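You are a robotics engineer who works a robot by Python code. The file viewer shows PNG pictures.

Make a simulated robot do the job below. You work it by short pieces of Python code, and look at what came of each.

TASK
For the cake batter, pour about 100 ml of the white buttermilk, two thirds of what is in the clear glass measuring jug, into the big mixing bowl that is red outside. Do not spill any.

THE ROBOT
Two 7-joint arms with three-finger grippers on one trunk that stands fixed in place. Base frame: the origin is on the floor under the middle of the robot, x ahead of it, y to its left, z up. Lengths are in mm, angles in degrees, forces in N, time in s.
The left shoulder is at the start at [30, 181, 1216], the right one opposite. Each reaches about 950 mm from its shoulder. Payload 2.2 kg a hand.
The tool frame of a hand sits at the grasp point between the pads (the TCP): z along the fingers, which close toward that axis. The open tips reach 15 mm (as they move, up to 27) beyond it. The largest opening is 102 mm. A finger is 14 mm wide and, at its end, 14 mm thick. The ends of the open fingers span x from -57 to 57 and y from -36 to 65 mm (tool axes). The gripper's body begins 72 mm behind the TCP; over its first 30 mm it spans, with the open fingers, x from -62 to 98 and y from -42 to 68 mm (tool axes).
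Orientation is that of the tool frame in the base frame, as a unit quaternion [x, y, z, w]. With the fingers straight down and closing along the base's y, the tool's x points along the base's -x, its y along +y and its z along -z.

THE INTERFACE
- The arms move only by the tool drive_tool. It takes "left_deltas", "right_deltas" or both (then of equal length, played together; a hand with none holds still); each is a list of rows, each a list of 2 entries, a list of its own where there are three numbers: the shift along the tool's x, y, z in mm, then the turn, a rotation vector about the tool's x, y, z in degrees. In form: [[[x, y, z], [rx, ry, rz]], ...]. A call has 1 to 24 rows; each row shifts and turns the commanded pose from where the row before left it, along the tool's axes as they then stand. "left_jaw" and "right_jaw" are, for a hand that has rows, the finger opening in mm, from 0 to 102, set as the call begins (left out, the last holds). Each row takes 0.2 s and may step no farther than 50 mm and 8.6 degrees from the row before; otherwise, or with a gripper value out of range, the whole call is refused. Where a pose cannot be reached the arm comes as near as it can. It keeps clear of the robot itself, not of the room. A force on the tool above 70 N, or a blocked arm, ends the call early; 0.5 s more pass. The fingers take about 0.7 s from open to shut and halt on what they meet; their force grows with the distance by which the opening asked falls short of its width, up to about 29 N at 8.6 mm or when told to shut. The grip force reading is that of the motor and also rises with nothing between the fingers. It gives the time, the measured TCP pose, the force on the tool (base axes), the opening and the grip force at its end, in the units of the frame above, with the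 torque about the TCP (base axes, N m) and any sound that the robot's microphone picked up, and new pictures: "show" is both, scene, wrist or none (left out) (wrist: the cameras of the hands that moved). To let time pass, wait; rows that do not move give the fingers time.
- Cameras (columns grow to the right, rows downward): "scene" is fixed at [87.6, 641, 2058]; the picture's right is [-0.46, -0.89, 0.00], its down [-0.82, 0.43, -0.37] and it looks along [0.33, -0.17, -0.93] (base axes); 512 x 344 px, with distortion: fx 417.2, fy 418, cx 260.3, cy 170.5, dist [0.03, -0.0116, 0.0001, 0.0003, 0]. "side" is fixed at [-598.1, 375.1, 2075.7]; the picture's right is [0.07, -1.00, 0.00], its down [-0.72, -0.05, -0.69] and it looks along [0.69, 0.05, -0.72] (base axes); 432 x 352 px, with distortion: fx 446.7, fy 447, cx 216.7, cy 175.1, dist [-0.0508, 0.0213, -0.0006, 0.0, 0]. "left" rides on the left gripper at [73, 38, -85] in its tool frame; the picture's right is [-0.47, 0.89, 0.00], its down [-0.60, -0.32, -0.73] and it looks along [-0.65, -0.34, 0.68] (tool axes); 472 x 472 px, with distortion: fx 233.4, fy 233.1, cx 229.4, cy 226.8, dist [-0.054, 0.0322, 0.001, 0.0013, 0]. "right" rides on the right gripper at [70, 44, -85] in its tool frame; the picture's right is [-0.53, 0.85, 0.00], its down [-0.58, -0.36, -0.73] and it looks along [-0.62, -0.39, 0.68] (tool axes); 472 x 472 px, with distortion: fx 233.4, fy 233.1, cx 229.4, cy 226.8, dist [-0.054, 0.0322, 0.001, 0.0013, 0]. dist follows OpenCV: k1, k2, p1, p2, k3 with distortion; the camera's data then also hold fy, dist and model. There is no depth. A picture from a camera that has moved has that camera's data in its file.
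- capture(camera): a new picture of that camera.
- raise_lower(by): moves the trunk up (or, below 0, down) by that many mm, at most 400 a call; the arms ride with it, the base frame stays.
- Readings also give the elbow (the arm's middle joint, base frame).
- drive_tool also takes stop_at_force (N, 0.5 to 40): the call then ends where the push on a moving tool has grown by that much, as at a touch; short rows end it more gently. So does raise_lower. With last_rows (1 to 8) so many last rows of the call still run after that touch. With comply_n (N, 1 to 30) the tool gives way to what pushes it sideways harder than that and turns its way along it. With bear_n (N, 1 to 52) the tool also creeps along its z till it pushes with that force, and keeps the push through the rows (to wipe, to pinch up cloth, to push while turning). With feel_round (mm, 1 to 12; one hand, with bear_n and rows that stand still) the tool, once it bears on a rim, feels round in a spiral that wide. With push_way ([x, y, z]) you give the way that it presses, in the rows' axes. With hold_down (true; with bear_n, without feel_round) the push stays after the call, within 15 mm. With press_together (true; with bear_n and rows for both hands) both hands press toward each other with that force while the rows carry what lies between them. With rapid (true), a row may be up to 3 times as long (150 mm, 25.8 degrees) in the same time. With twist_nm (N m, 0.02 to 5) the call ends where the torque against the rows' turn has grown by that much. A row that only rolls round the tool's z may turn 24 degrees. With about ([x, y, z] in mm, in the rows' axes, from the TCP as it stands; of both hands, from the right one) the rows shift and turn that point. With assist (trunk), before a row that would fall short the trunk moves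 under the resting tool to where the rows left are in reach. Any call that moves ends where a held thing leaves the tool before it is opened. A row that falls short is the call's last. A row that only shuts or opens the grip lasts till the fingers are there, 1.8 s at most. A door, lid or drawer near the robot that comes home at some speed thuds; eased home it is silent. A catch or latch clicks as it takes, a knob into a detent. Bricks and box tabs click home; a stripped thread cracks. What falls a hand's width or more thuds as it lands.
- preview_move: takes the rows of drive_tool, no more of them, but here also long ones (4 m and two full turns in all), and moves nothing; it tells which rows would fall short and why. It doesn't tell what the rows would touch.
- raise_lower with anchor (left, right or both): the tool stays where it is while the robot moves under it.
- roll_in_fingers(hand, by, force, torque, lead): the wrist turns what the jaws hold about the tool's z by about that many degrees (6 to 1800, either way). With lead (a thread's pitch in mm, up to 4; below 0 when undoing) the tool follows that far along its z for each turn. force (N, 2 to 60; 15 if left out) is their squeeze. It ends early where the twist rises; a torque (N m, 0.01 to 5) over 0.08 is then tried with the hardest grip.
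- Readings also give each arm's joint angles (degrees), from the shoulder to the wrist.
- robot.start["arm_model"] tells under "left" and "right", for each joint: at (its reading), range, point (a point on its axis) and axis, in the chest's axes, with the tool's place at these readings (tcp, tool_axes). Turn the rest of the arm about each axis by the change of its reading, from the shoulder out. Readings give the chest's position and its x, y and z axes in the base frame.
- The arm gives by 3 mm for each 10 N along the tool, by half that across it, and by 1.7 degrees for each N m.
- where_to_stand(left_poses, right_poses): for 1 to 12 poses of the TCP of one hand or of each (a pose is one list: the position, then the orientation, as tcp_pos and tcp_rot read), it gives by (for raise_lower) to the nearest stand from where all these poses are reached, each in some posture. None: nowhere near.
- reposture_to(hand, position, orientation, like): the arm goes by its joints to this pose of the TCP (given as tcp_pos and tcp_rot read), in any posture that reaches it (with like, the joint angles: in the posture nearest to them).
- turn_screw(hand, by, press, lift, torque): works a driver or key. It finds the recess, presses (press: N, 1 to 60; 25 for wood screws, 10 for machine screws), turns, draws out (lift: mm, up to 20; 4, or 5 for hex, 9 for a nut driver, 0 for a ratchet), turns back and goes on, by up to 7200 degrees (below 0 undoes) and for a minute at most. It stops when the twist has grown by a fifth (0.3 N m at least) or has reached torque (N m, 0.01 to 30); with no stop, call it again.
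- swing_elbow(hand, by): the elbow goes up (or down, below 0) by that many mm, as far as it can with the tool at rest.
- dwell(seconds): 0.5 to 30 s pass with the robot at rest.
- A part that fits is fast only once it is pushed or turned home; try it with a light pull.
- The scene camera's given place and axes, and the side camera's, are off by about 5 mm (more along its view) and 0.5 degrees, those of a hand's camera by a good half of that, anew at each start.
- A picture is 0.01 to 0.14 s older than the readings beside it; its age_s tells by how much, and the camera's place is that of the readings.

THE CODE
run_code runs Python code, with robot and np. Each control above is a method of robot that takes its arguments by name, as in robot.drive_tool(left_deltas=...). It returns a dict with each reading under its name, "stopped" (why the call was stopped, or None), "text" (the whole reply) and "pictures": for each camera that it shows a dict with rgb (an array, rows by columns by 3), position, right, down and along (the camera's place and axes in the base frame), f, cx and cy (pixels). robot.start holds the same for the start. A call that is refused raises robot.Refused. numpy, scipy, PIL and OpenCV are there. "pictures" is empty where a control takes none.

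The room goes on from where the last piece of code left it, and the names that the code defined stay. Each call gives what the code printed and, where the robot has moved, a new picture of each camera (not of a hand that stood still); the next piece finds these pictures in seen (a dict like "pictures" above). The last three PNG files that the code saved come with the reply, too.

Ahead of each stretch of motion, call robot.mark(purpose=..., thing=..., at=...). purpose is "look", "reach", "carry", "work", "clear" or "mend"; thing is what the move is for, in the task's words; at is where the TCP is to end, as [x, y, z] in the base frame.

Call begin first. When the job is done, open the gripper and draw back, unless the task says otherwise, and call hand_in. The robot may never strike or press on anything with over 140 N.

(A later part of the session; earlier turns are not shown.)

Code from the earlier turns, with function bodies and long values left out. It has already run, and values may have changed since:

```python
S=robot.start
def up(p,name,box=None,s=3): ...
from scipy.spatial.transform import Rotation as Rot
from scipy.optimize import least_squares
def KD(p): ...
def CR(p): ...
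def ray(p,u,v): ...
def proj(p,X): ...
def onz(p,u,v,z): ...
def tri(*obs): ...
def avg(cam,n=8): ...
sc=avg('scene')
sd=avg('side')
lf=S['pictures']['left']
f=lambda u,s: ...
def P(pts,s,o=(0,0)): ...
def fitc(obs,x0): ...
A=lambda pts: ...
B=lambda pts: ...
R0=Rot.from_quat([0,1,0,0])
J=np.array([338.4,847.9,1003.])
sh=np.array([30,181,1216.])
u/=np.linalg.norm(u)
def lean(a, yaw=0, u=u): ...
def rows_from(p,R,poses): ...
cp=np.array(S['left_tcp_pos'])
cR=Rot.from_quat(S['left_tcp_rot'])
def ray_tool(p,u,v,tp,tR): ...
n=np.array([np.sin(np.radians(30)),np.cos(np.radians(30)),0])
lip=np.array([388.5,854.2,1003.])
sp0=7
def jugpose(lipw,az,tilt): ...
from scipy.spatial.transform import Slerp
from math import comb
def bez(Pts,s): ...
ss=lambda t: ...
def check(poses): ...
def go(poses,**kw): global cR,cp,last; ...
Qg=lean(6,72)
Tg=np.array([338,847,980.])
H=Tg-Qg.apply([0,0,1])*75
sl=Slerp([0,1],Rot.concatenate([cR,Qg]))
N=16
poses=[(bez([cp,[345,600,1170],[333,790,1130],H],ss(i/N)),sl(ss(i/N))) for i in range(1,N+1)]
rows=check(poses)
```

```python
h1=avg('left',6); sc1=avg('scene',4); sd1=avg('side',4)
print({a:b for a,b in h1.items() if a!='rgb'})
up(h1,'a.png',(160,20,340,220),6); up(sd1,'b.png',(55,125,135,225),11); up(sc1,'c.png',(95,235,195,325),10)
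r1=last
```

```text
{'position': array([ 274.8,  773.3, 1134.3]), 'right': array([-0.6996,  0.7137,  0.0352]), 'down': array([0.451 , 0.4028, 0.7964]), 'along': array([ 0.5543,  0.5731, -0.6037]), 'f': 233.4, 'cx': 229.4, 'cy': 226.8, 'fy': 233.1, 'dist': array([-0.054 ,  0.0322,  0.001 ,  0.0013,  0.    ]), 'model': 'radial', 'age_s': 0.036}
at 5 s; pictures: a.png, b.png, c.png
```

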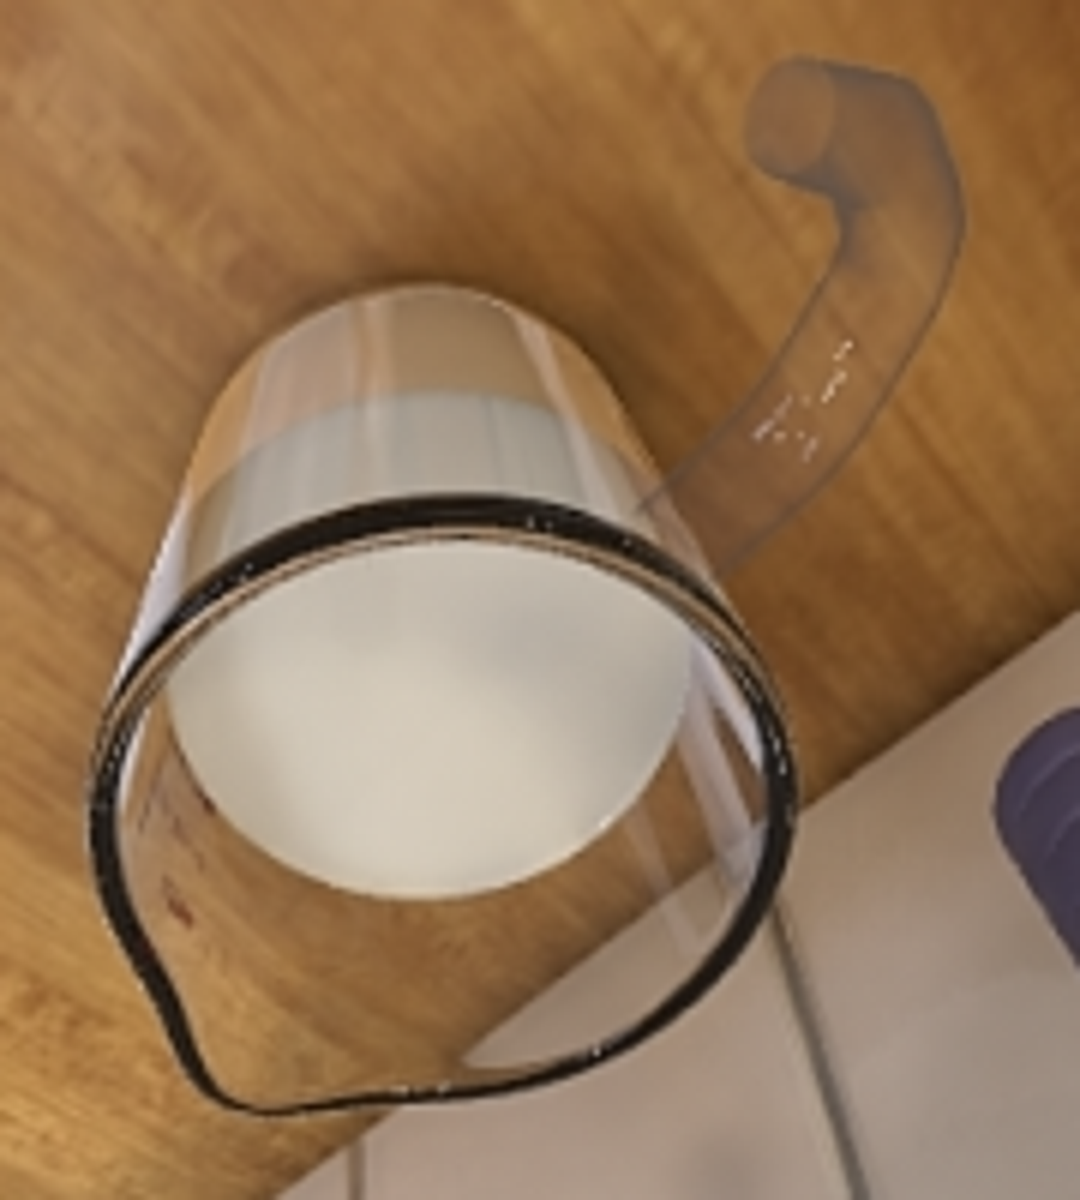

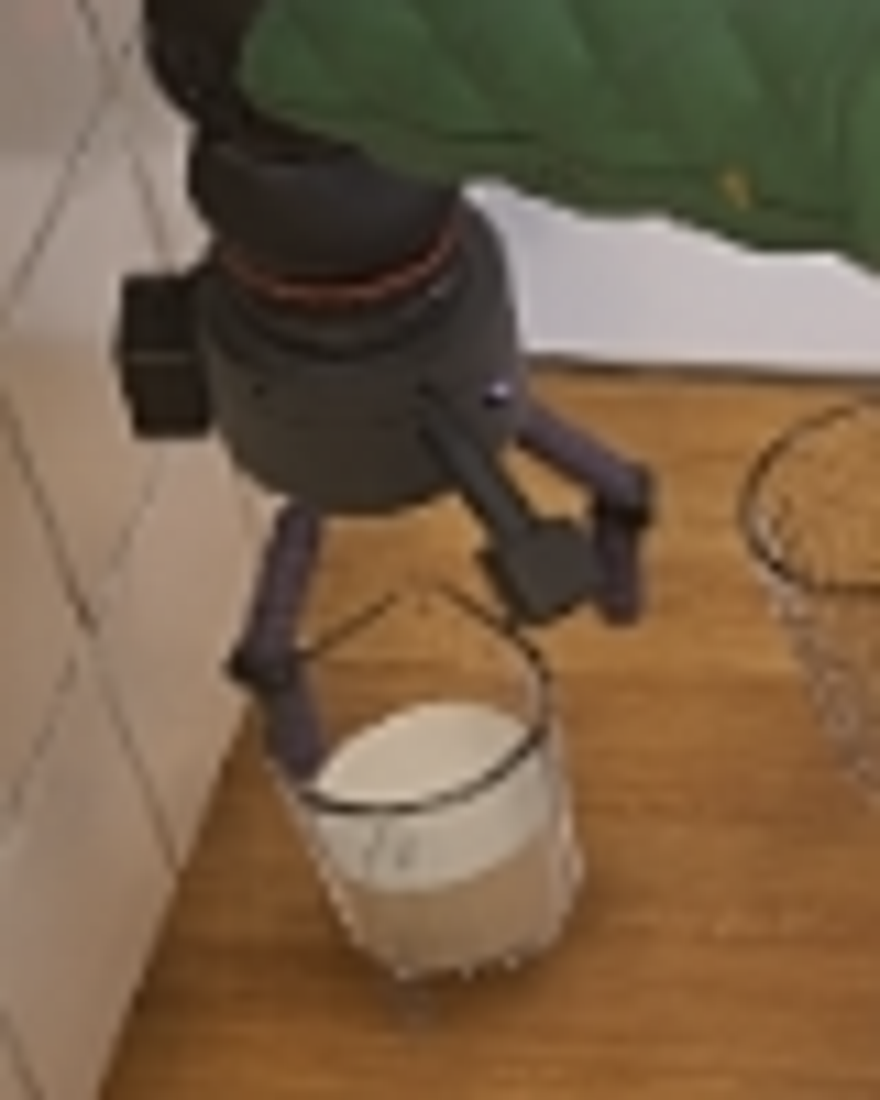

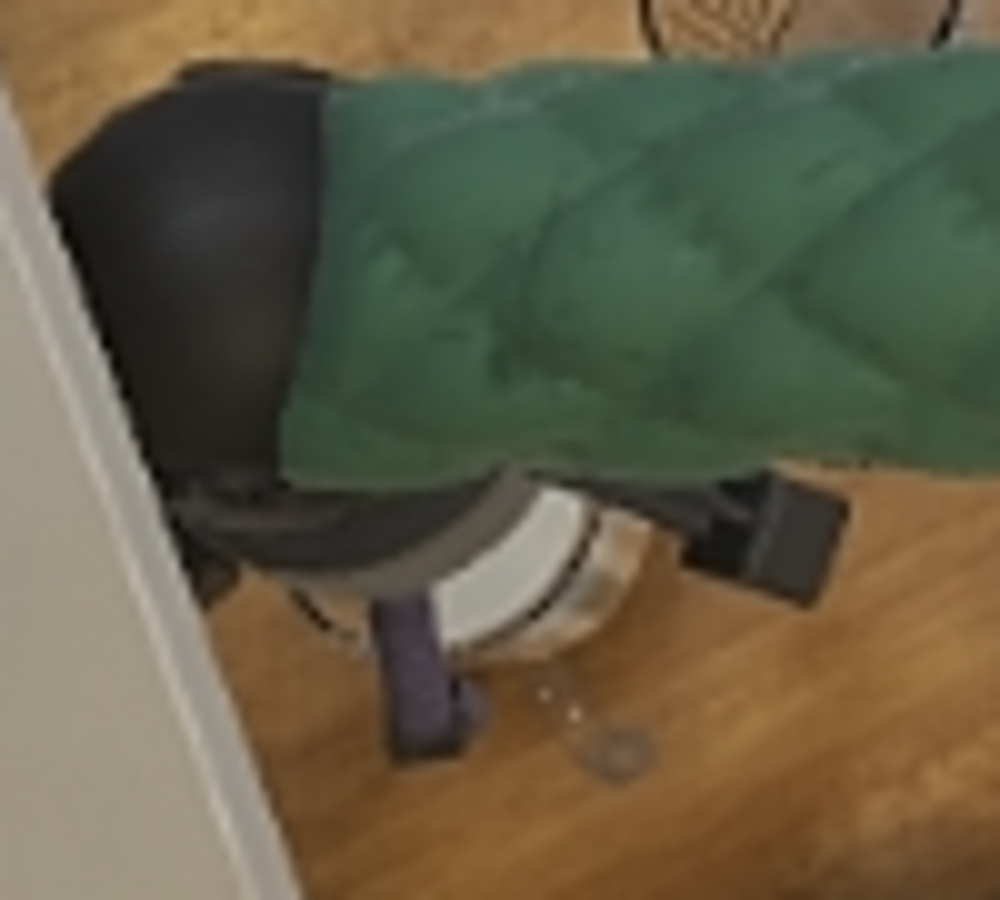

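```python
C=lambda pts:P(pts,6,(160,20))
rim_mid=C([(102,830),(125,710),(200,610),(320,540),(460,514),(590,533),(700,600),(765,700),(781,800),(760,900),(700,990),(600,1052)])
rim_out=C([(88,820),(115,695),(185,598),(310,523),(460,493),(600,515),(715,590),(780,700),(797,800),(775,905),(710,1000),(605,1063)])
milk_far=C([(168,690),(190,770),(260,848),(340,888),(430,900),(520,880),(610,822),(670,745),(692,660)])
milk_near=C([(215,485),(290,425),(370,399),(440,392),(520,402),(600,445)])
base_near=C([(260,355),(310,315),(370,290),(430,283),(490,292),(545,320),(590,360)])
def circ(p,pts,z):
    X=np.array([onz(p,u,v,z)[:2] for u,v in pts]); s=least_squares(lambda x:np.hypot(*(X-x[:2]).T)-x[2],[*X.mean(0),40]); return s.x.round(1),np.std(s.fun).round(2)
for z in (995,1000,1005,1010): print('rim',z,circ(h1,rim_mid,z),circ(h1,rim_out,z))
for z in (950,955,960,965,970): print('milk',z,circ(h1,milk_far+milk_near,z))
for z in (905,910,915,920,925): print('base',z,circ(h1,base_near,z))
mp=np.array(r1['left_tcp_pos']);mR=Rot.from_quat(r1['left_tcp_rot'])
for a in (90,330,210):
  for rr,zz in ((69,-30),(60,14)):
    X=mp+mR.apply([rr*np.cos(np.radians(a)),rr*np.sin(np.radians(a)),zz])
    print(a,X.round(1),'side',((proj(sd1,X)[0]-[55,125]+.5)*11).round(),'scene',((proj(sc1,X)[0]-[95,235]+.5)*10).round())
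print('handle end',tri((sc,*A([(625,725)])[0]),(sd,*B([(385,790)])[0]),(h1,*C([(792,120)])[0])))
print('spout',tri((sc,*A([(283,198)])[0]),(sd,*B([(408,250)])[0]),(h1,*C([(232,1103)])[0])))
print('corner',tri((sc,f(268,3),f(679,3)),(sd,f(272,3),f(474,3)),(h1,173,242)))
print('wall',onz(h1,470,26,915),onz(h1,300,150,915),onz(h1,175,241,915))
```

```text
rim 995 (array([345. , 853.3,  41. ]), np.float64(0.36)) (array([345.1, 853.5,  43. ]), np.float64(0.53))
rim 1000 (array([342.5, 850.4,  39.5]), np.float64(0.34)) (array([342.6, 850.6,  41.4]), np.float64(0.51))
rim 1005 (array([340. , 847.5,  38. ]), np.float64(0.33)) (array([340.1, 847.8,  39.9]), np.float64(0.49))
rim 1010 (array([337.4, 844.7,  36.6]), np.float64(0.32)) (array([337.5, 844.9,  38.4]), np.float64(0.47))
milk 950 (array([347.9, 855.6,  38.7]), np.float64(0.62))
milk 955 (array([345.9, 853.3,  37.6]), np.float64(0.6))
milk 960 (array([343.9, 851.1,  36.6]), np.float64(0.59))
milk 965 (array([341.9, 848.9,  35.5]), np.float64(0.57))
milk 970 (array([339.9, 846.6,  34.5]), np.float64(0.55))
base 905 (array([347.2, 855.9,  35.8]), np.float64(0.05))
base 910 (array([345.6, 854.1,  35.1]), np.float64(0.05))
base 915 (array([344. , 852.3,  34.3]), np.float64(0.05))
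base 920 (array([342.5, 850.5,  33.5]), np.float64(0.05))
base 925 (array([340.9, 848.7,  32.7]), np.float64(0.05))
90 [ 268.2  857.1 1087. ] side [247. 692.] scene [408. 754.]
90 [ 278.8  858.5 1043.4] side [288. 768.] scene [439. 726.]
330 [ 348.3  768.5 1082.2] side [636. 511.] scene [650. 243.]
330 [ 348.4  781.5 1039.3] side [617. 612.] scene [639. 299.]
210 [ 384.9  881.6 1094.8] side [274. 370.] scene [111. 323.]
210 [ 380.3  879.8 1050.2] side [309. 491.] scene [189. 367.]
handle end (array([271.9, 840.5, 945.4]), [2.6, 1.1, 2.2])
spout (array([ 387.9,  854.3, 1005.4]), [0.5, 0.4, 0.8])
corner (array([563.6, 931.2, 921.4]), [4.0, 0.8, 4.8])
wall [178.85943804 941.09514973 915.        ] [323.54266397 941.16580157 915.        ] [565.04941752 940.98240837 915.        ]
at 5 s; pictures: none, as the robot has not moved
```

```python
JC=np.array([342.,851.,1000.])
for uv in C([(102,880),(140,960),(180,1030),(210,1085),(232,1103),(270,1112),(340,1103),(430,1095),(520,1082),(600,1052)]):
    X=onz(h1,*uv,1000)[:2]-[342.5,850.4]; print(round(np.degrees(np.arctan2(X[1],X[0])),1),np.hypot(*X).round(1))
Qg=lean(5,73)
Tg=np.array([JC[0],JC[1],964.])-17*Qg.apply([0,0,1]); print(Tg)
cp=np.array(last['left_tcp_pos']);cR=Rot.from_quat(last['left_tcp_rot'])
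sl=Slerp([0,1],Rot.concatenate([cR,Qg]))
N=8
poses=[(bez([cp,Tg+[0,0,60],Tg+[0,0,45],Tg],i/N),sl(min(1,2*i/N))) for i in range(1,N+1)]
rows=check(poses)
if 'every row' in robot.preview_move(left_deltas=rows)['text']:
    robot.mark(purpose='reach',thing='clear glass measuring jug',at=Tg.tolist())
    r=go(poses,stop_at_force=6)
    h2=avg('left',4); up(h2,'a.png',(70,40,400,400),3)
```

```text
-42.3 40.4
-24.2 40.6
-7.4 43.7
4.3 49.1
9.3 50.5
15.6 49.5
26.0 44.2
42.5 40.8
60.4 40.2
77.6 39.5
[341.37810618 849.65518486 980.93530987]
max step 15.5 0.4 every row is in reach
time: 8.4
left_tcp_pos: [342.3, 851.8, 980.9]
left_tcp_rot: [-0.595, 0.803, 0.02, 0.038]
left_wrist_force: [-1.2, -0.2, -0.2]
left_ft_torque: [0.0, -0.03, -0.02]
left_opening: 100.1
left_grasp_force: 0.0
left_joint angles: [63.7, 58.7, -4.4, 34.5, -9.3, 68.0, 10.6]
left_elbow: [176.8, 521.0, 1277.5]
left joints allow a turn about the tool's z of: [180.0, -160.0]
trunk travel left (down, up): [-300.0, 240.0]
chest position: [3.2, 3.2, 1213.9]
chest axes: [[1.0, 0.0, -0.0027], [0.0, 1.0, -0.0029], [0.0027, 0.0029, 1.0]]
err [ 0.9  2.1 -0. ] [-0.11 -0.04  0.07]
at 8 s; pictures: scene, left, side, a.png
```

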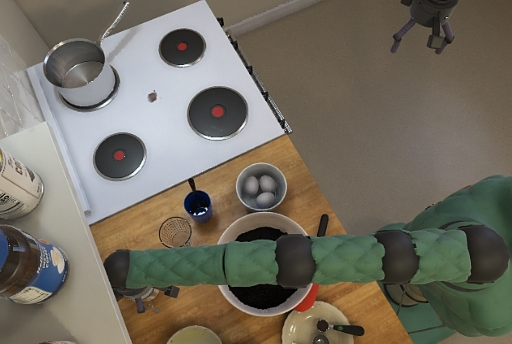

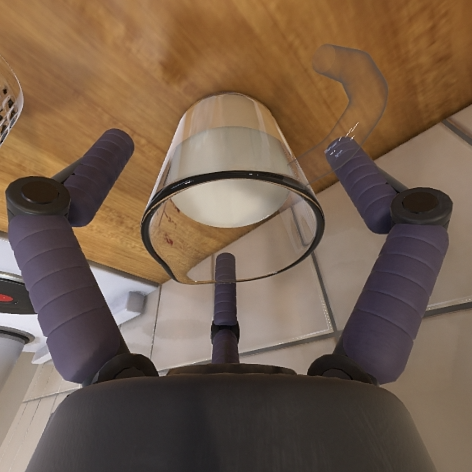

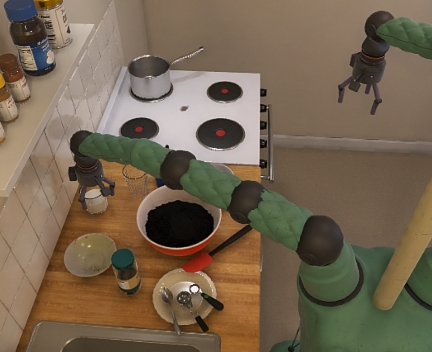

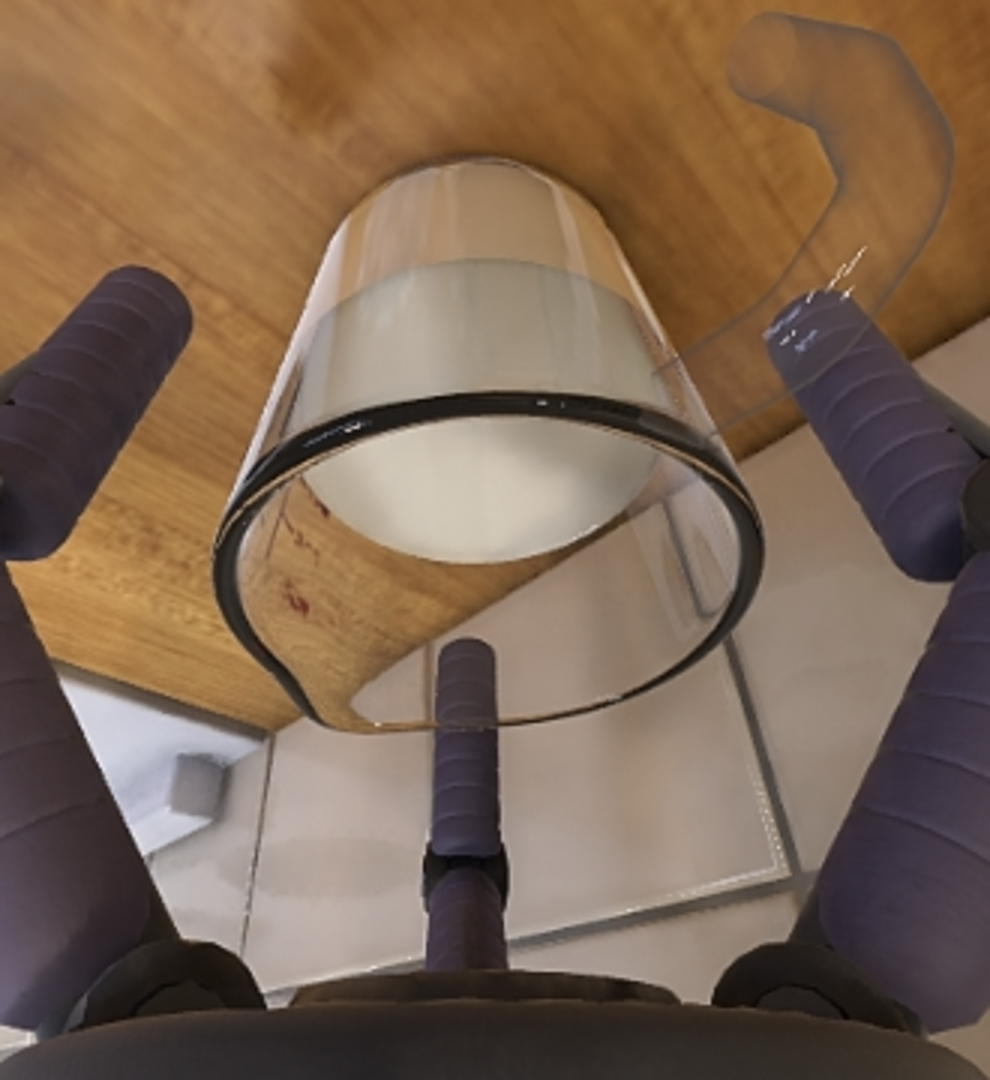

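```python
r2=last
D=lambda pts:P(pts,3,(70,40))
rim_out2=D([(212,570),(232,503),(290,438),(380,404),(490,392),(600,398),(690,432),(748,495),(765,560),(750,615),(700,662),(630,700)])
milk_far2=D([(303,483),(335,520),(400,553),(480,565),(550,553),(610,520),(650,478)])
milk_near2=D([(330,310),(400,272),(480,258),(560,270),(625,297)])
base_near2=D([(350,210),(400,172),(475,154),(540,168),(595,208)])
print('rim',fitc([(h1,rim_out),(h2,rim_out2)],[342,851,1000,41]))
print('milk',fitc([(h1,milk_far+milk_near),(h2,milk_far2+milk_near2)],[342,851,960,35]))
print('base',fitc([(h1,base_near),(h2,base_near2)],[342,851,915,35]))
for z in (992,996,1000,1004): print('rim',z,circ(h1,rim_out,z),circ(h2,rim_out2,z))
for z in (950,955,960,965,970): print('milk',z,circ(h1,milk_far+milk_near,z),circ(h2,milk_far2+milk_near2,z))
for z in (905,910,915,920,925): print('base',z,circ(h1,base_near,z),circ(h2,base_near2,z))
print(tri((h1,*C([(792,120)])[0]),(h2,*D([(763,57)])[0])),tri((h1,*C([(180,908)])[0]),(h2,*D([(298,602)])[0])),tri((h1,*C([(208,803)])[0]),(h2,*D([(323,510)])[0])))
up(h2,'a.png',(130,80,340,300),6)
```

```text
rim (array([ 342.4,  850.5, 1000.4,   41.1]), array([-0.2, -0. ,  0.4,  0.4,  0.7,  0.8,  0.3, -0.7, -0.7, -0. ,  1. ,
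        0.2, -0.9, -0.6,  0.5,  0.1, -0.4,  0.1,  0.2, -0.8, -0.7,  0.2,
       -0.2,  0.3]))
milk (array([342. , 849.1, 964.6,  35.6]), array([-1.3, -0.3,  0.2,  0.6,  0.9,  0.4, -0.5, -0.5, -0.8,  0.5,  0.5,
        0.1,  0.1,  0.4,  0.1, -0.7, -0.1, -0. ,  0.6,  0.5, -0.4, -0.7,
       -0. , -0.2, -0.1, -0.1,  1. ]))
base (array([344.5, 852.3, 916. ,  34.8]), array([-0.3, -0.2, -0. ,  0.1,  0.2,  0. , -0. ,  0.3,  0. ,  0. , -0.1,
       -0.1]))
rim 992 (array([346.6, 855.3,  43.9]), np.float64(0.54)) (array([350.6, 859.6,  46.7]), np.float64(0.52))
rim 996 (array([344.6, 853. ,  42.7]), np.float64(0.52)) (array([346.6, 855.3,  43.9]), np.float64(0.49))
rim 1000 (array([342.6, 850.6,  41.4]), np.float64(0.51)) (array([342.7, 851. ,  41.2]), np.float64(0.46))
rim 1004 (array([340.6, 848.3,  40.2]), np.float64(0.49)) (array([338.8, 846.7,  38.5]), np.float64(0.43))
milk 950 (array([347.9, 855.6,  38.7]), np.float64(0.62)) (array([350.8, 858.9,  41. ]), np.float64(0.54))
milk 955 (array([345.9, 853.3,  37.6]), np.float64(0.6)) (array([347.7, 855.6,  39.1]), np.float64(0.51))
milk 960 (array([343.9, 851.1,  36.6]), np.float64(0.59)) (array([344.7, 852.3,  37.3]), np.float64(0.49))
milk 965 (array([341.9, 848.9,  35.5]), np.float64(0.57)) (array([341.6, 849. ,  35.4]), np.float64(0.47))
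milk 970 (array([339.9, 846.6,  34.5]), np.float64(0.55)) (array([338.6, 845.7,  33.6]), np.float64(0.44))
base 905 (array([347.2, 855.9,  35.8]), np.float64(0.05)) (array([349.6, 857.5,  37.9]), np.float64(0.06))
base 910 (array([345.6, 854.1,  35.1]), np.float64(0.05)) (array([347.5, 855.2,  36.7]), np.float64(0.06))
base 915 (array([344. , 852.3,  34.3]), np.float64(0.05)) (array([345.3, 852.9,  35.5]), np.float64(0.05))
base 920 (array([342.5, 850.5,  33.5]), np.float64(0.05)) (array([343.2, 850.6,  34.3]), np.float64(0.05))
base 925 (array([340.9, 848.7,  32.7]), np.float64(0.05)) (array([341.1, 848.3,  33.1]), np.float64(0.05))
(array([273.8, 840.8, 940.9]), [0.2, 0.2]) (array([379.8, 839. , 985.4]), [0.1, 0.1]) (array([377.6, 840.3, 963. ]), [0.0, 0.0])
at 8 s; pictures: a.png
```

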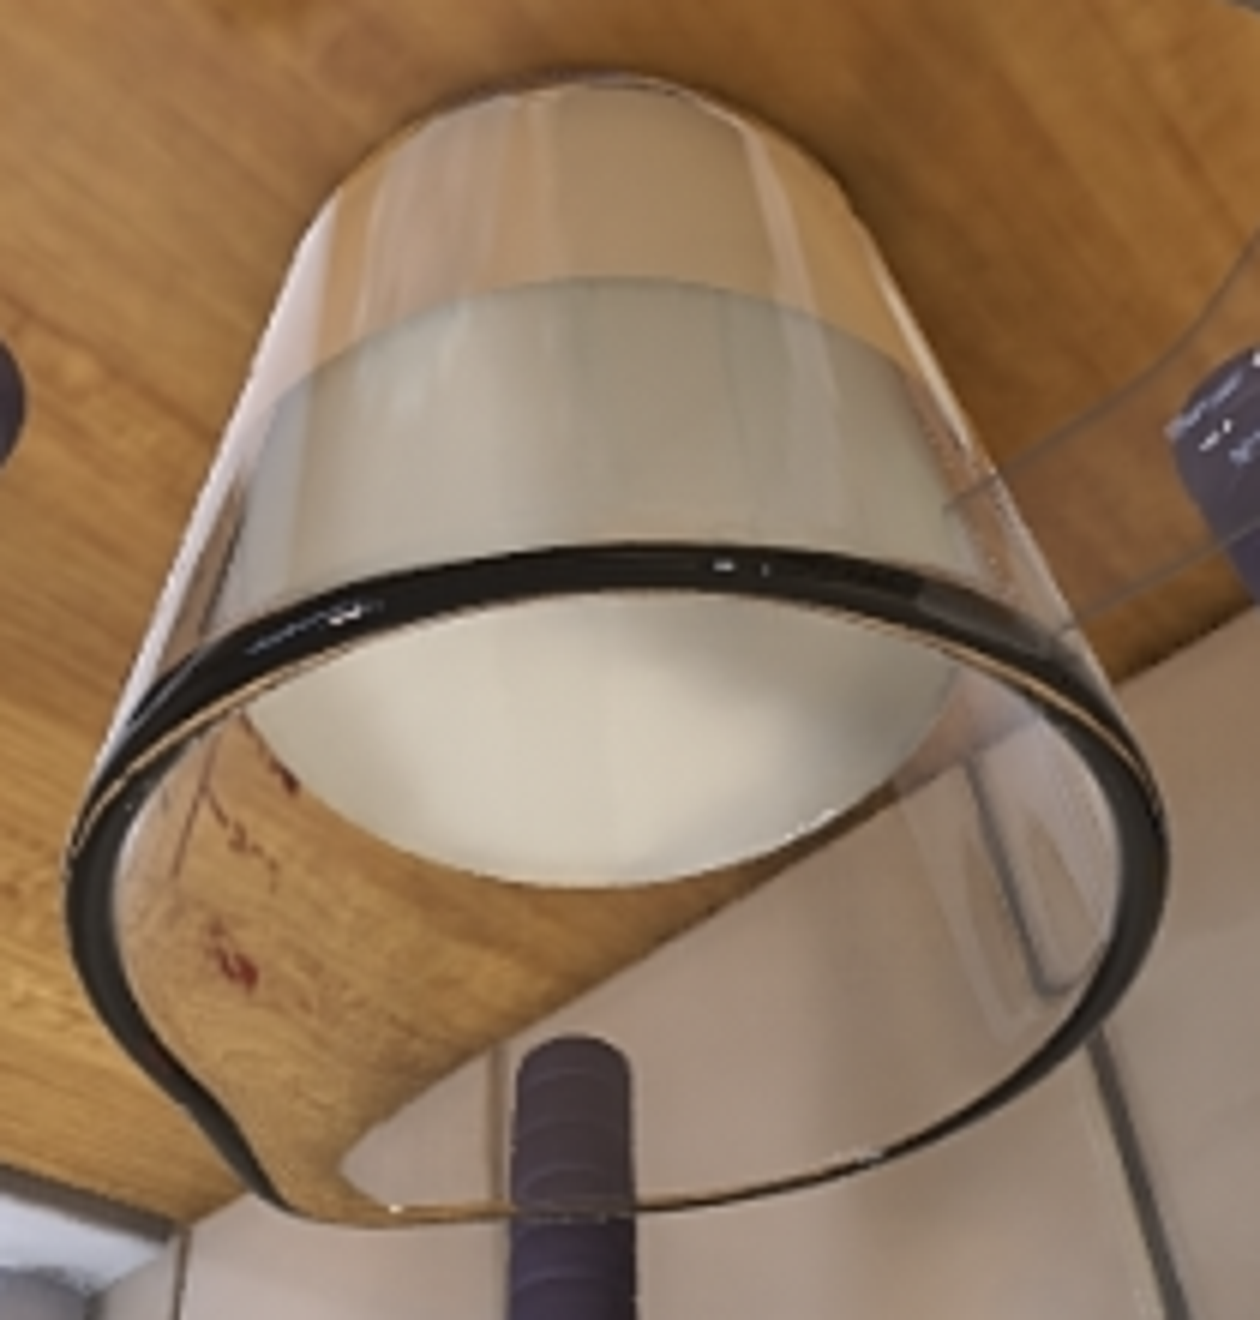

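```python
cp=np.array(last['left_tcp_pos']);cR=Rot.from_quat(last['left_tcp_rot'])
T=cp+[-0.3,-2,0]
robot.mark(purpose='reach',thing='clear glass measuring jug',at=T.tolist())
r=go([(T,cR)]*6,left_jaw=60)
r3=r
h3=avg('left',4); up(h3,'a.png',(70,40,400,400),3)
```

```text
time: 9.6
left_tcp_pos: [341.4, 849.5, 983.6]
left_tcp_rot: [-0.594, 0.803, 0.022, 0.042]
left_wrist_force: [0.9, 2.8, 4.3]
left_mean force: [0.42, 1.63, 3.2]
left_ft_torque: [-0.01, -0.08, 0.02]
left_opening: 79.2
left_grasp_force: 29.4
left_joint angles: [63.7, 57.4, -3.8, 36.0, -9.2, 66.8, 10.8]
left_elbow: [175.7, 519.8, 1285.4]
left joints allow a turn about the tool's z of: [180.0, -160.0]
trunk travel left (down, up): [-300.0, 240.0]
chest position: [2.9, 2.9, 1213.9]
chest axes: [[1.0, 0.0001, -0.0025], [-0.0001, 1.0, -0.0026], [0.0025, 0.0026, 1.0]]
err [-0.6 -0.3  2.7] [ 0.46 -0.23 -0.09]
at 10 s; pictures: scene, left, side, a.png
```

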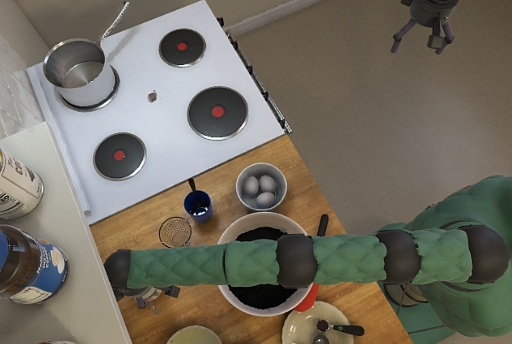

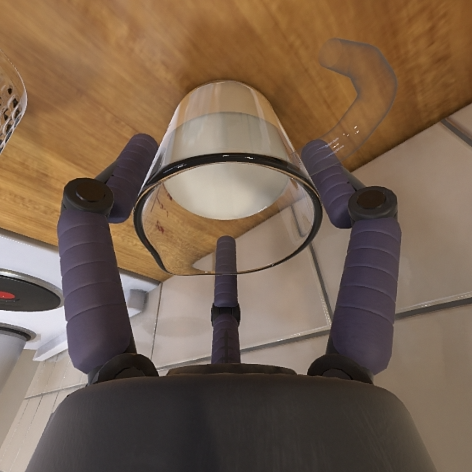

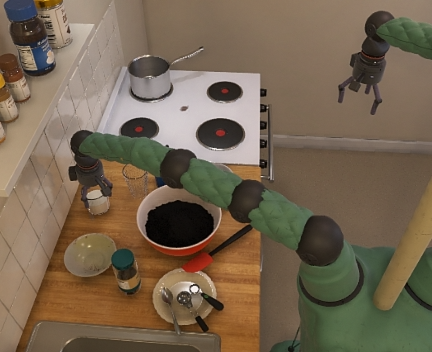

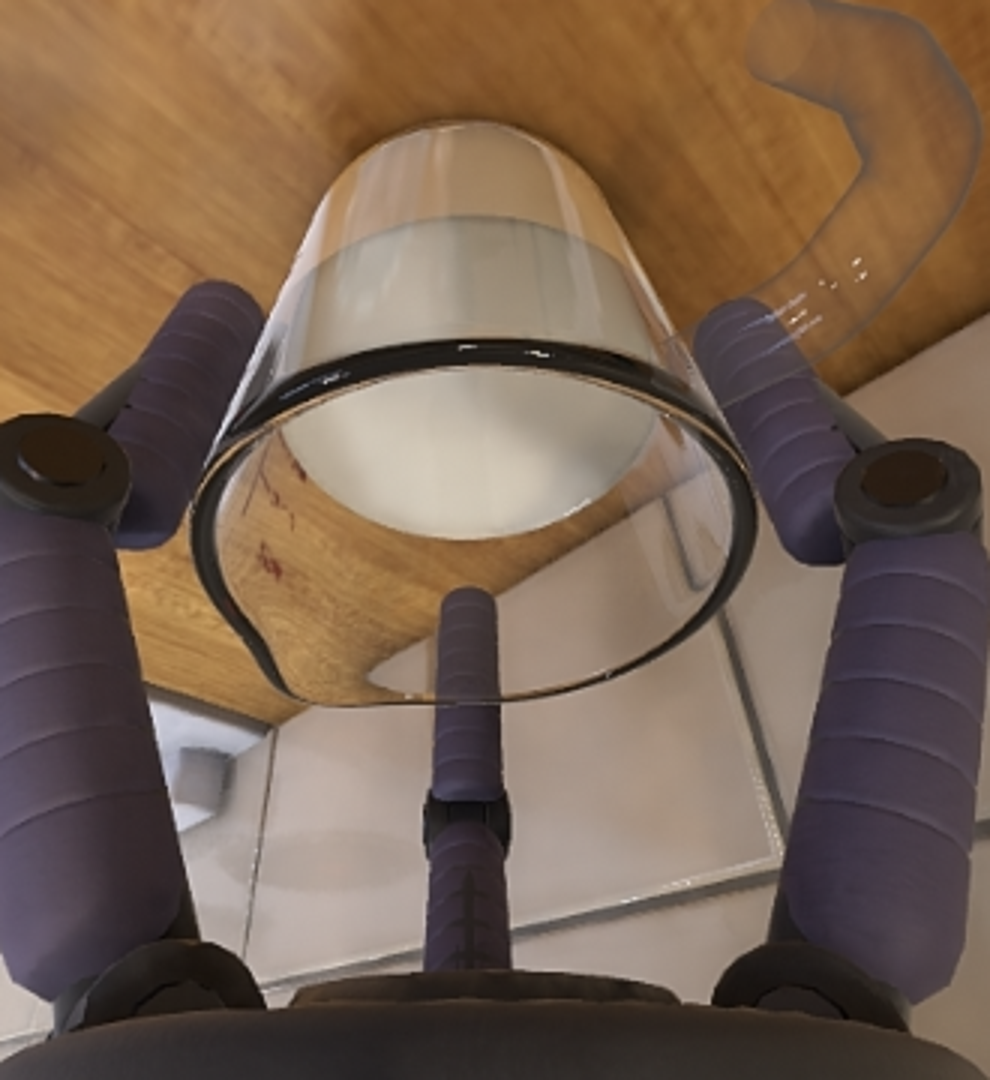

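```python
def jugfit(p,rim,base,sil,pts,x0,G=(41.1,34.5,-82.)):
    # x: rim centre, rotvec (deg) ; jug frame x = spout
    def pose(x): return x[:3],Rot.from_rotvec(np.radians(x[3:]))*x0[1]
    def res(x):
        c,R=pose(x); out=[]
        def loc(uv):
            o,d=ray(p,*uv); return R.inv().apply(o-c),R.inv().apply(d)
        for L,h,rr in ((rim,0,G[0]),(base,G[2],G[1])):
            th=np.linspace(0,2*np.pi,1441); U=proj(p,c+R.apply(np.c_[rr*np.cos(th),rr*np.sin(th),0*th+h]))
            for uv in L:
                i=min(np.argmin(np.linalg.norm(U-uv,axis=1)),1439); t=U[i+1]-U[i]; t/=np.linalg.norm(t); e=np.array(uv)-U[i]; out.append(t[0]*e[1]-t[1]*e[0])
        for X,uv in pts: out+=list(proj(p,c+R.apply(X))[0]-uv)
        return out
    s=least_squares(res,[*x0[0],0,0,0],diff_step=None); c,R=pose(s.x); return c,R,np.round(s.fun,1)
c0=np.array([342.4,850.5,1000.4]);RJ0=Rot.from_euler('z',9,degrees=True)
tj=lambda X:RJ0.inv().apply(np.array(X)-c0)
Xh,Xm1,Xm2=tj([273.8,840.8,940.9]),tj([379.8,839,985.4]),tj([377.6,840.3,963.])
print(Xh)
c2,R2,e=jugfit(h2,rim_out2,base_near2,None,list(zip([Xh,Xm1,Xm2],D([(763,57),(298,602),(323,510)]))),(c0,RJ0)); print(c2.round(1),R2.as_euler('xyz',degrees=True).round(1),e)
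rim_out3=D([(190,525),(207,455),(270,385),(370,348),(480,338),(590,345),(680,380),(742,450),(758,515),(742,580),(695,632),(625,671)])
base_near3=D([(335,178),(390,136),(465,119),(535,135),(590,178)])
c3,R3,e=jugfit(h3,rim_out3,base_near3,None,list(zip([Xh,Xm1,Xm2],D([(783,38),(271,567),(300,473)]))),(c0,RJ0)); print(c3.round(1),R3.as_euler('xyz',degrees=True).round(1),e)
for r_,c,R in ((r2,c2,R2),(r3,c3,R3)):
    mp=np.array(r_['left_tcp_pos']);mR=Rot.from_quat(r_['left_tcp_rot'])
    print('in tool',mR.inv().apply(c-mp).round(1),mR.inv().apply(R.apply([0,0,-1])).round(3),'base',(c+R.apply([0,0,-82])).round(1))
```

```text
[-69.27283448   1.1508274  -59.5       ]
[342.8 851.  999.8] [ 0.4 -0.4  9.2] [-1.2 -1.2  1.6  0.1 -1.3  0.4  0.8 -1.3 -0.7  1.  -0.   0.2  0.6 -0.2
 -0.6 -1.1 -1.1 -1.2  1.6  0.3  0.1  0.6  0.6]
[338.1 843.6 998.7] [ 0.6 -0.6  4.2] [-1.4 -0.3  1.7 -0.3 -1.8  0.4  1.4 -0.7 -1.1  0.  -0.1 -0.6  0.8 -0.6
 -1.2 -1.3 -0.9 -2.3  1.7  0.4 -0.8  0.7  0.6]
in tool [ -1.   -1.  -18.9] [0.075 0.01  0.997] base [343.3 851.6 917.9]
in tool [  5.2   1.2 -15.7] [0.08  0.009 0.997] base [338.8 844.5 916.7]
at 10 s; pictures: none, as the robot has not moved
```

```python
mp=np.array(r3['left_tcp_pos']);mR=Rot.from_quat(r3['left_tcp_rot'])
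for nm,n,L in (('90',np.array([1.,0,0]),[(733,332),(903,495),(825,520)]),('330',np.array([.5,.866,0]),[(222,315),(65,470),(148,500)])):
    for uv in D(L):
        o,d=ray_tool(h3,*uv,mp,mR); X=o-d*(o@n)/(d@n); print(nm,X.round(1),np.hypot(*X[:2]).round(1))
# inner shape; z=0 at the rim
g=np.arange(-52,52.01,0.5); zz=np.arange(-78+.25,1,0.5)
GX,GY,GZ=np.meshgrid(g,g,zz,indexing='ij')
def inner(rb=32.6,rt=38.2,sp=10,hs=25):
    ang=np.degrees(np.arctan2(GY,GX)); rr=rb+(rt-rb)*(GZ+78)/78+sp*np.exp(-(ang/20)**2)*np.clip((GZ+hs)/hs,0,1.05)**1.5
    m=np.hypot(GX,GY)<rr; return np.c_[GX[m],GY[m],GZ[m]]
V=inner(); dv=0.125e-3
print('full',len(V)*dv,'at level',[(h,round((V[:,2]<h).sum()*dv)) for h in (-36,-37,-38,-60,-62,-63,-64,-66)])
def left(t,lx=49,lz=1):
    t=np.radians(t); return ((-(V[:,0]-lx)*np.sin(t)+(V[:,2]-lz)*np.cos(t))<0).sum()*dv
for t in (35,38,40,45,50,55,58,60,62,65,68,70): print(t,round(left(t)),round(left(t,38.2)))
up(h3,'a.png',(90,70,370,330),5)
```

```text
90 [ 0.  48.5 25.1] 48.5
90 [  0.   57.5 -21.9] 57.5
90 [  0.   48.3 -21.9] 48.3
330 [ 44.2 -25.5  21.8] 51.0
330 [ 50.5 -29.1 -22.6] 58.3
330 [ 42.2 -24.4 -22.3] 48.8
full 315.04525 at level [(-36, 154), (-37, 150), (-38, 146), (-60, 63), (-62, 55), (-63, 52), (-64, 48), (-66, 41)]
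35 168 201
38 153 188
40 142 180
45 113 157
50 83 130
55 57 103
58 44 88
60 36 79
62 29 70
65 20 57
68 12 45
70 8 38
at 10 s; pictures: a.png
```

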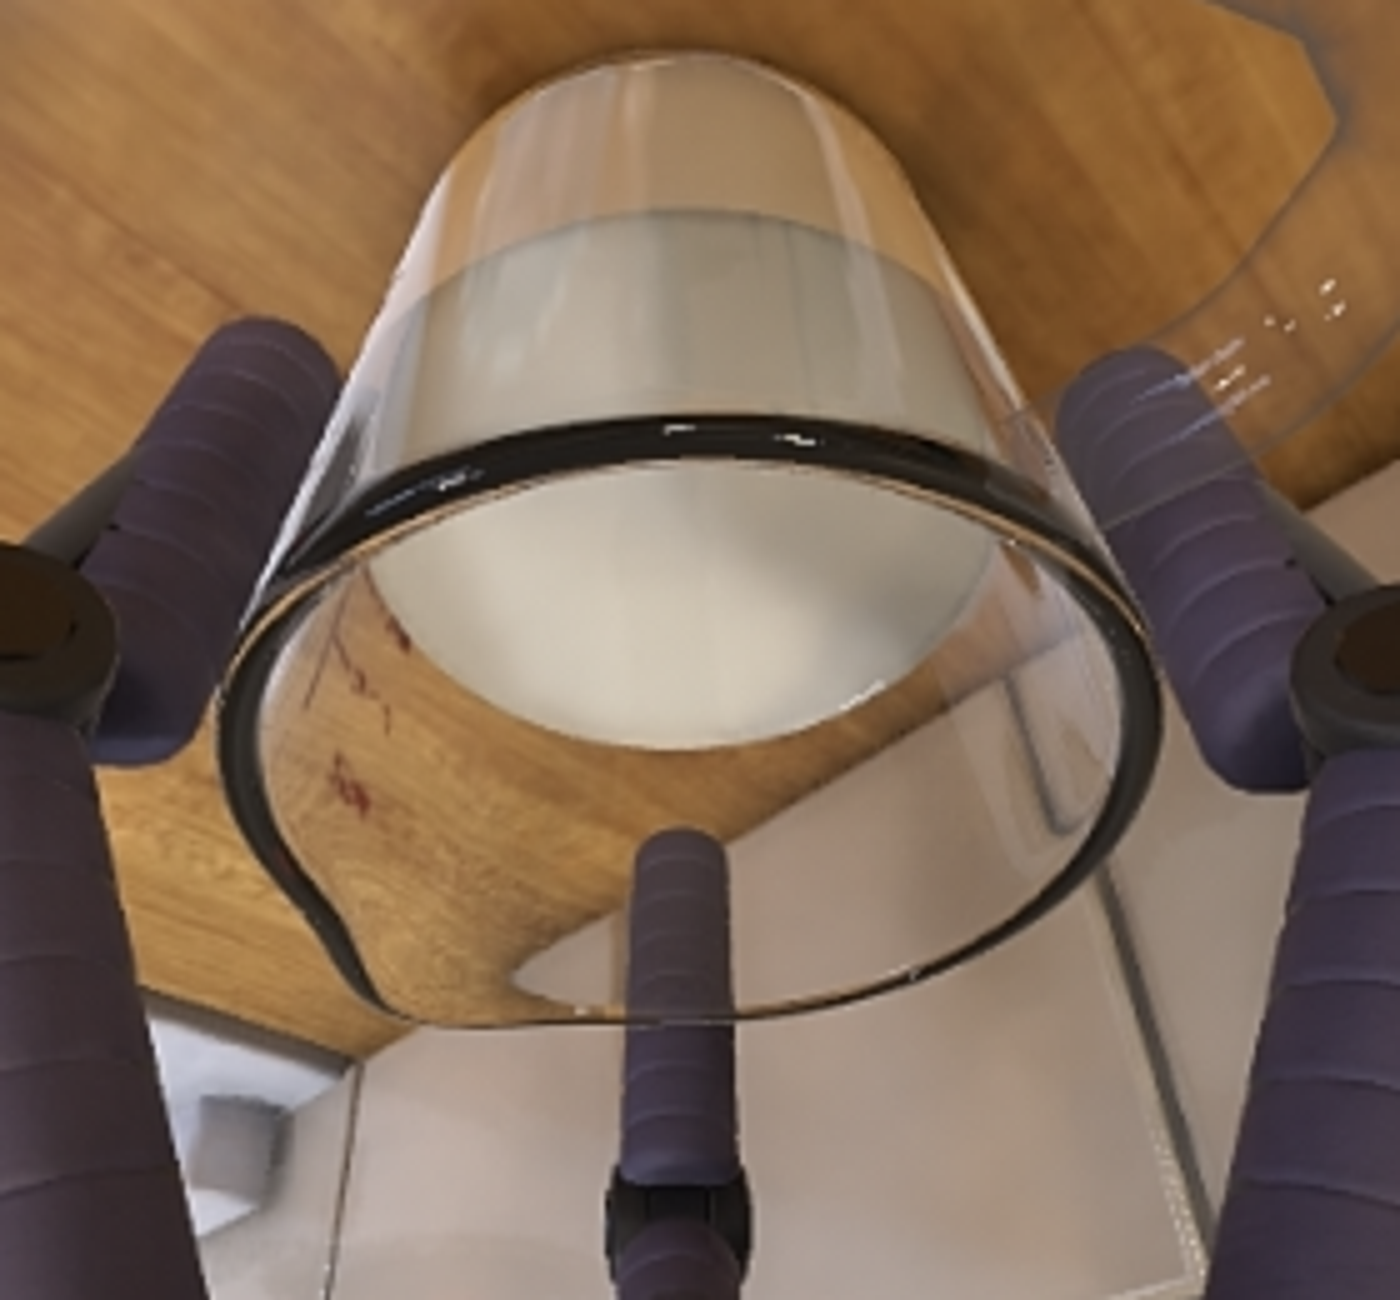

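```python
def setgrip(r_,c,R):
    global gc,gR
    mp=np.array(r_['left_tcp_pos']);mR=Rot.from_quat(r_['left_tcp_rot'])
    gc=mR.inv().apply(c-mp); gR=mR.inv()*R
setgrip(r3,c3,R3)
LIP=np.array([50.,0,1])
def RJ(az,t): return Rot.from_euler('ZY',[az,t],degrees=True)
def tool_of(c,R):
    Q=R*gR.inv(); return np.array(c)-Q.apply(gc),Q
BC=np.array([242.,553.]); AZ=-30; dd=np.array([np.cos(np.radians(AZ)),np.sin(np.radians(AZ))])
def c_of(t,lz,off=10): return np.array([*(BC+off*dd),lz])-RJ(AZ,t).apply(LIP)
th=np.linspace(0,2*np.pi,36,endpoint=False)
ring=lambda c,r,z:np.c_[c[0]+r*np.cos(th),c[1]+r*np.sin(th),0*th+z]
JP=np.vstack([ring((0,0),41.5,0),ring((0,0),38,-42),ring((0,0),35,-83),ring((0,0),18,-83),[[0,0,-83],[-70,0,-66],[-80,0,-55],[-80,0,-30],[52,0,0]]])
HP=np.array([[r*np.cos(np.radians(a)),r*np.sin(np.radians(a)),z] for a in (90,210,330) for r,z in ((55,26),(68,-22))]+[[98,52,-85],[85,45,-70]])
th2=np.linspace(0,2*np.pi,180)
OB=dict(bowl=np.c_[242+127*np.cos(th2),553+127*np.sin(th2),0*th2+1024],glass=np.vstack([ring((405,718),42,z) for z in (1038,1010,980,950)]),blue=ring((457,637),36,1020),small=ring((124,807),78,960),jar=ring((52,680),35,1065))
def clear(poses):
    for p,Q in poses:
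        c=p+Q.apply(gc);R=Q*gR; X=np.vstack([c+R.apply(JP),p+Q.apply(HP)]); w=p-228*Q.apply([0,0,1])
        print(p.round(),R.as_euler('ZYX',degrees=True).round(1),'low',X[:,2].min().round(),{k:int(np.linalg.norm(X[:,None]-o[None],axis=2).min()) for k,o in OB.items()},'shelf',round(np.hypot(max(790-w[1],0),max(1460-w[2],0))))
cp=np.array(last['left_tcp_pos']);cR=Rot.from_quat(last['left_tcp_rot'])
cE=c_of(25,1095)
N=22; poses=[]
E0=RJ(4.2,0).inv()*R3
for i in range(1,N+1):
    s=ss(i/N)
    c=bez([c3,c3+[0,0,130],[305,790,1175],[225,640,1160],cE],s)
    az=4.2+(AZ-4.2)*ss(np.clip((s-.08)/.92,0,1)); t=25*ss(np.clip((i/N-.6)/.4,0,1))
    poses.append(tool_of(c,RJ(az,t)*Rot.from_rotvec(E0.as_rotvec()*(1-s))))
clear(poses); rows=check(poses)
```

```text
[341. 849. 987.] [ 4.2 -0.6  0.6] low 918.0 {'bowl': 92, 'glass': 38, 'blue': 141, 'small': 61, 'jar': 189} shelf 246
[341. 849. 995.] [ 4.2 -0.6  0.6] low 927.0 {'bowl': 96, 'glass': 38, 'blue': 140, 'small': 60, 'jar': 189} shelf 238
[ 341.  849. 1009.] [ 4.2 -0.6  0.6] low 940.0 {'bowl': 103, 'glass': 40, 'blue': 140, 'small': 60, 'jar': 189} shelf 224
[ 340.  847. 1025.] [ 4.2 -0.5  0.6] low 957.0 {'bowl': 112, 'glass': 37, 'blue': 141, 'small': 63, 'jar': 190} shelf 208
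[ 338.  844. 1043.] [ 3.9 -0.5  0.5] low 975.0 {'bowl': 122, 'glass': 42, 'blue': 143, 'small': 70, 'jar': 191} shelf 190
[ 335.  838. 1062.] [ 3.  -0.5  0.5] low 994.0 {'bowl': 126, 'glass': 47, 'blue': 148, 'small': 79, 'jar': 191} shelf 171
[ 330.  829. 1081.] [ 1.5 -0.4  0.5] low 1012.0 {'bowl': 121, 'glass': 47, 'blue': 149, 'small': 89, 'jar': 191} shelf 152
[ 323.  817. 1097.] [-0.7 -0.4  0.4] low 1029.0 {'bowl': 109, 'glass': 50, 'blue': 150, 'small': 98, 'jar': 190} shelf 136
[ 315.  802. 1111.] [-3.6 -0.4  0.4] low 1043.0 {'bowl': 93, 'glass': 45, 'blue': 146, 'small': 107, 'jar': 182} shelf 122
[ 305.  783. 1122.] [-7.  -0.3  0.4] low 1054.0 {'bowl': 76, 'glass': 45, 'blue': 143, 'small': 115, 'jar': 166} shelf 113
[ 294.  760. 1130.] [-10.7  -0.3   0.3] low 1062.0 {'bowl': 59, 'glass': 50, 'blue': 140, 'small': 118, 'jar': 150} shelf 113
[ 282.  736. 1134.] [-14.5  -0.3   0.3] low 1066.0 {'bowl': 46, 'glass': 58, 'blue': 139, 'small': 121, 'jar': 132} shelf 120
[ 270.  710. 1136.] [-18.1  -0.2   0.2] low 1068.0 {'bowl': 43, 'glass': 70, 'blue': 141, 'small': 123, 'jar': 115} shelf 135
[ 258.  684. 1134.] [-21.4   0.4   0.2] low 1066.0 {'bowl': 42, 'glass': 85, 'blue': 146, 'small': 126, 'jar': 98} shelf 154
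[ 246.  660. 1131.] [-24.3   2.6   0.1] low 1062.0 {'bowl': 38, 'glass': 99, 'blue': 152, 'small': 128, 'jar': 85} shelf 178
[ 236.  637. 1126.] [-26.5   5.9   0.1] low 1055.0 {'bowl': 36, 'glass': 110, 'blue': 154, 'small': 132, 'jar': 75} shelf 204
[ 228.  618. 1120.] [-28.1   9.9   0.1] low 1048.0 {'bowl': 38, 'glass': 122, 'blue': 158, 'small': 135, 'jar': 69} shelf 231
[ 221.  603. 1114.] [-29.1  14.1   0.1] low 1040.0 {'bowl': 40, 'glass': 133, 'blue': 163, 'small': 138, 'jar': 67} shelf 256
[ 216.  591. 1108.] [-29.7  18.2   0. ] low 1034.0 {'bowl': 40, 'glass': 142, 'blue': 167, 'small': 141, 'jar': 67} shelf 278
[ 213.  583. 1104.] [-29.9  21.7   0. ] low 1029.0 {'bowl': 40, 'glass': 149, 'blue': 168, 'small': 143, 'jar': 68} shelf 295
[ 212.  579. 1101.] [-30.   24.1   0. ] low 1026.0 {'bowl': 39, 'glass': 153, 'blue': 168, 'small': 144, 'jar': 69} shelf 306
[ 211.  577. 1100.] [-30.  25.   0.] low 1025.0 {'bowl': 39, 'glass': 154, 'blue': 168, 'small': 144, 'jar': 70} shelf 310
max step 28.6 4.4 every row is in reach
at 10 s; pictures: scene, side
```

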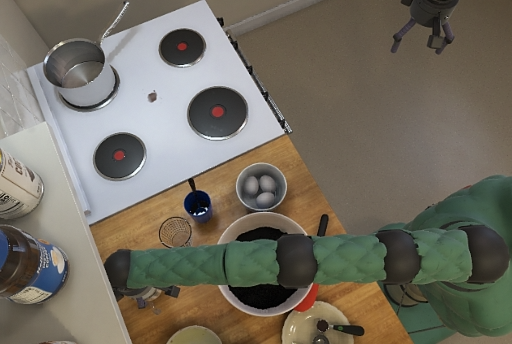

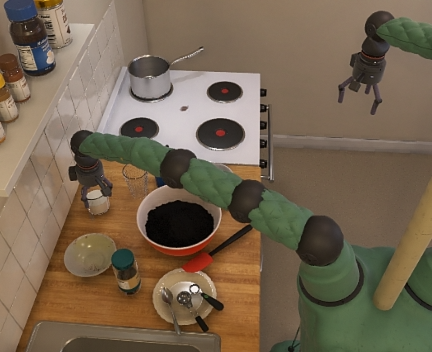

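```python
robot.mark(purpose='carry',thing='clear glass measuring jug',at=poses[-1][0].tolist())
r4=go(poses)
h4=avg('left',4); up(h4,'a.png',(70,10,400,370),3); sc4=avg('scene',3); up(sc4,'b.png',(190,180,340,330),6)
```

```text
time: 14.6
left_tcp_pos: [211.5, 575.2, 1096.9]
left_tcp_rot: [-0.318, 0.926, 0.173, -0.105]
left_wrist_force: [0.6, -0.4, -5.7]
left_ft_torque: [-0.04, -0.09, -0.01]
left_opening: 79.2
left_grasp_force: 28.8
left_joint angles: [48.5, -5.4, 19.0, 109.0, -47.8, 53.2, 21.1]
left_elbow: [69.3, 347.9, 1539.0]
left joints allow a turn about the tool's z of: [190.0, -150.0]
trunk travel left (down, up): [-300.0, 240.0]
chest position: [1.9, 2.8, 1214.2]
chest axes: [[1.0, 0.0, -0.0023], [0.0, 1.0, -0.002], [0.0023, 0.002, 1.0]]
err [ 0.4 -2.  -3. ] [-0.06  0.27  0.1 ]
at 16 s; pictures: scene, left, side, a.png, b.png
```

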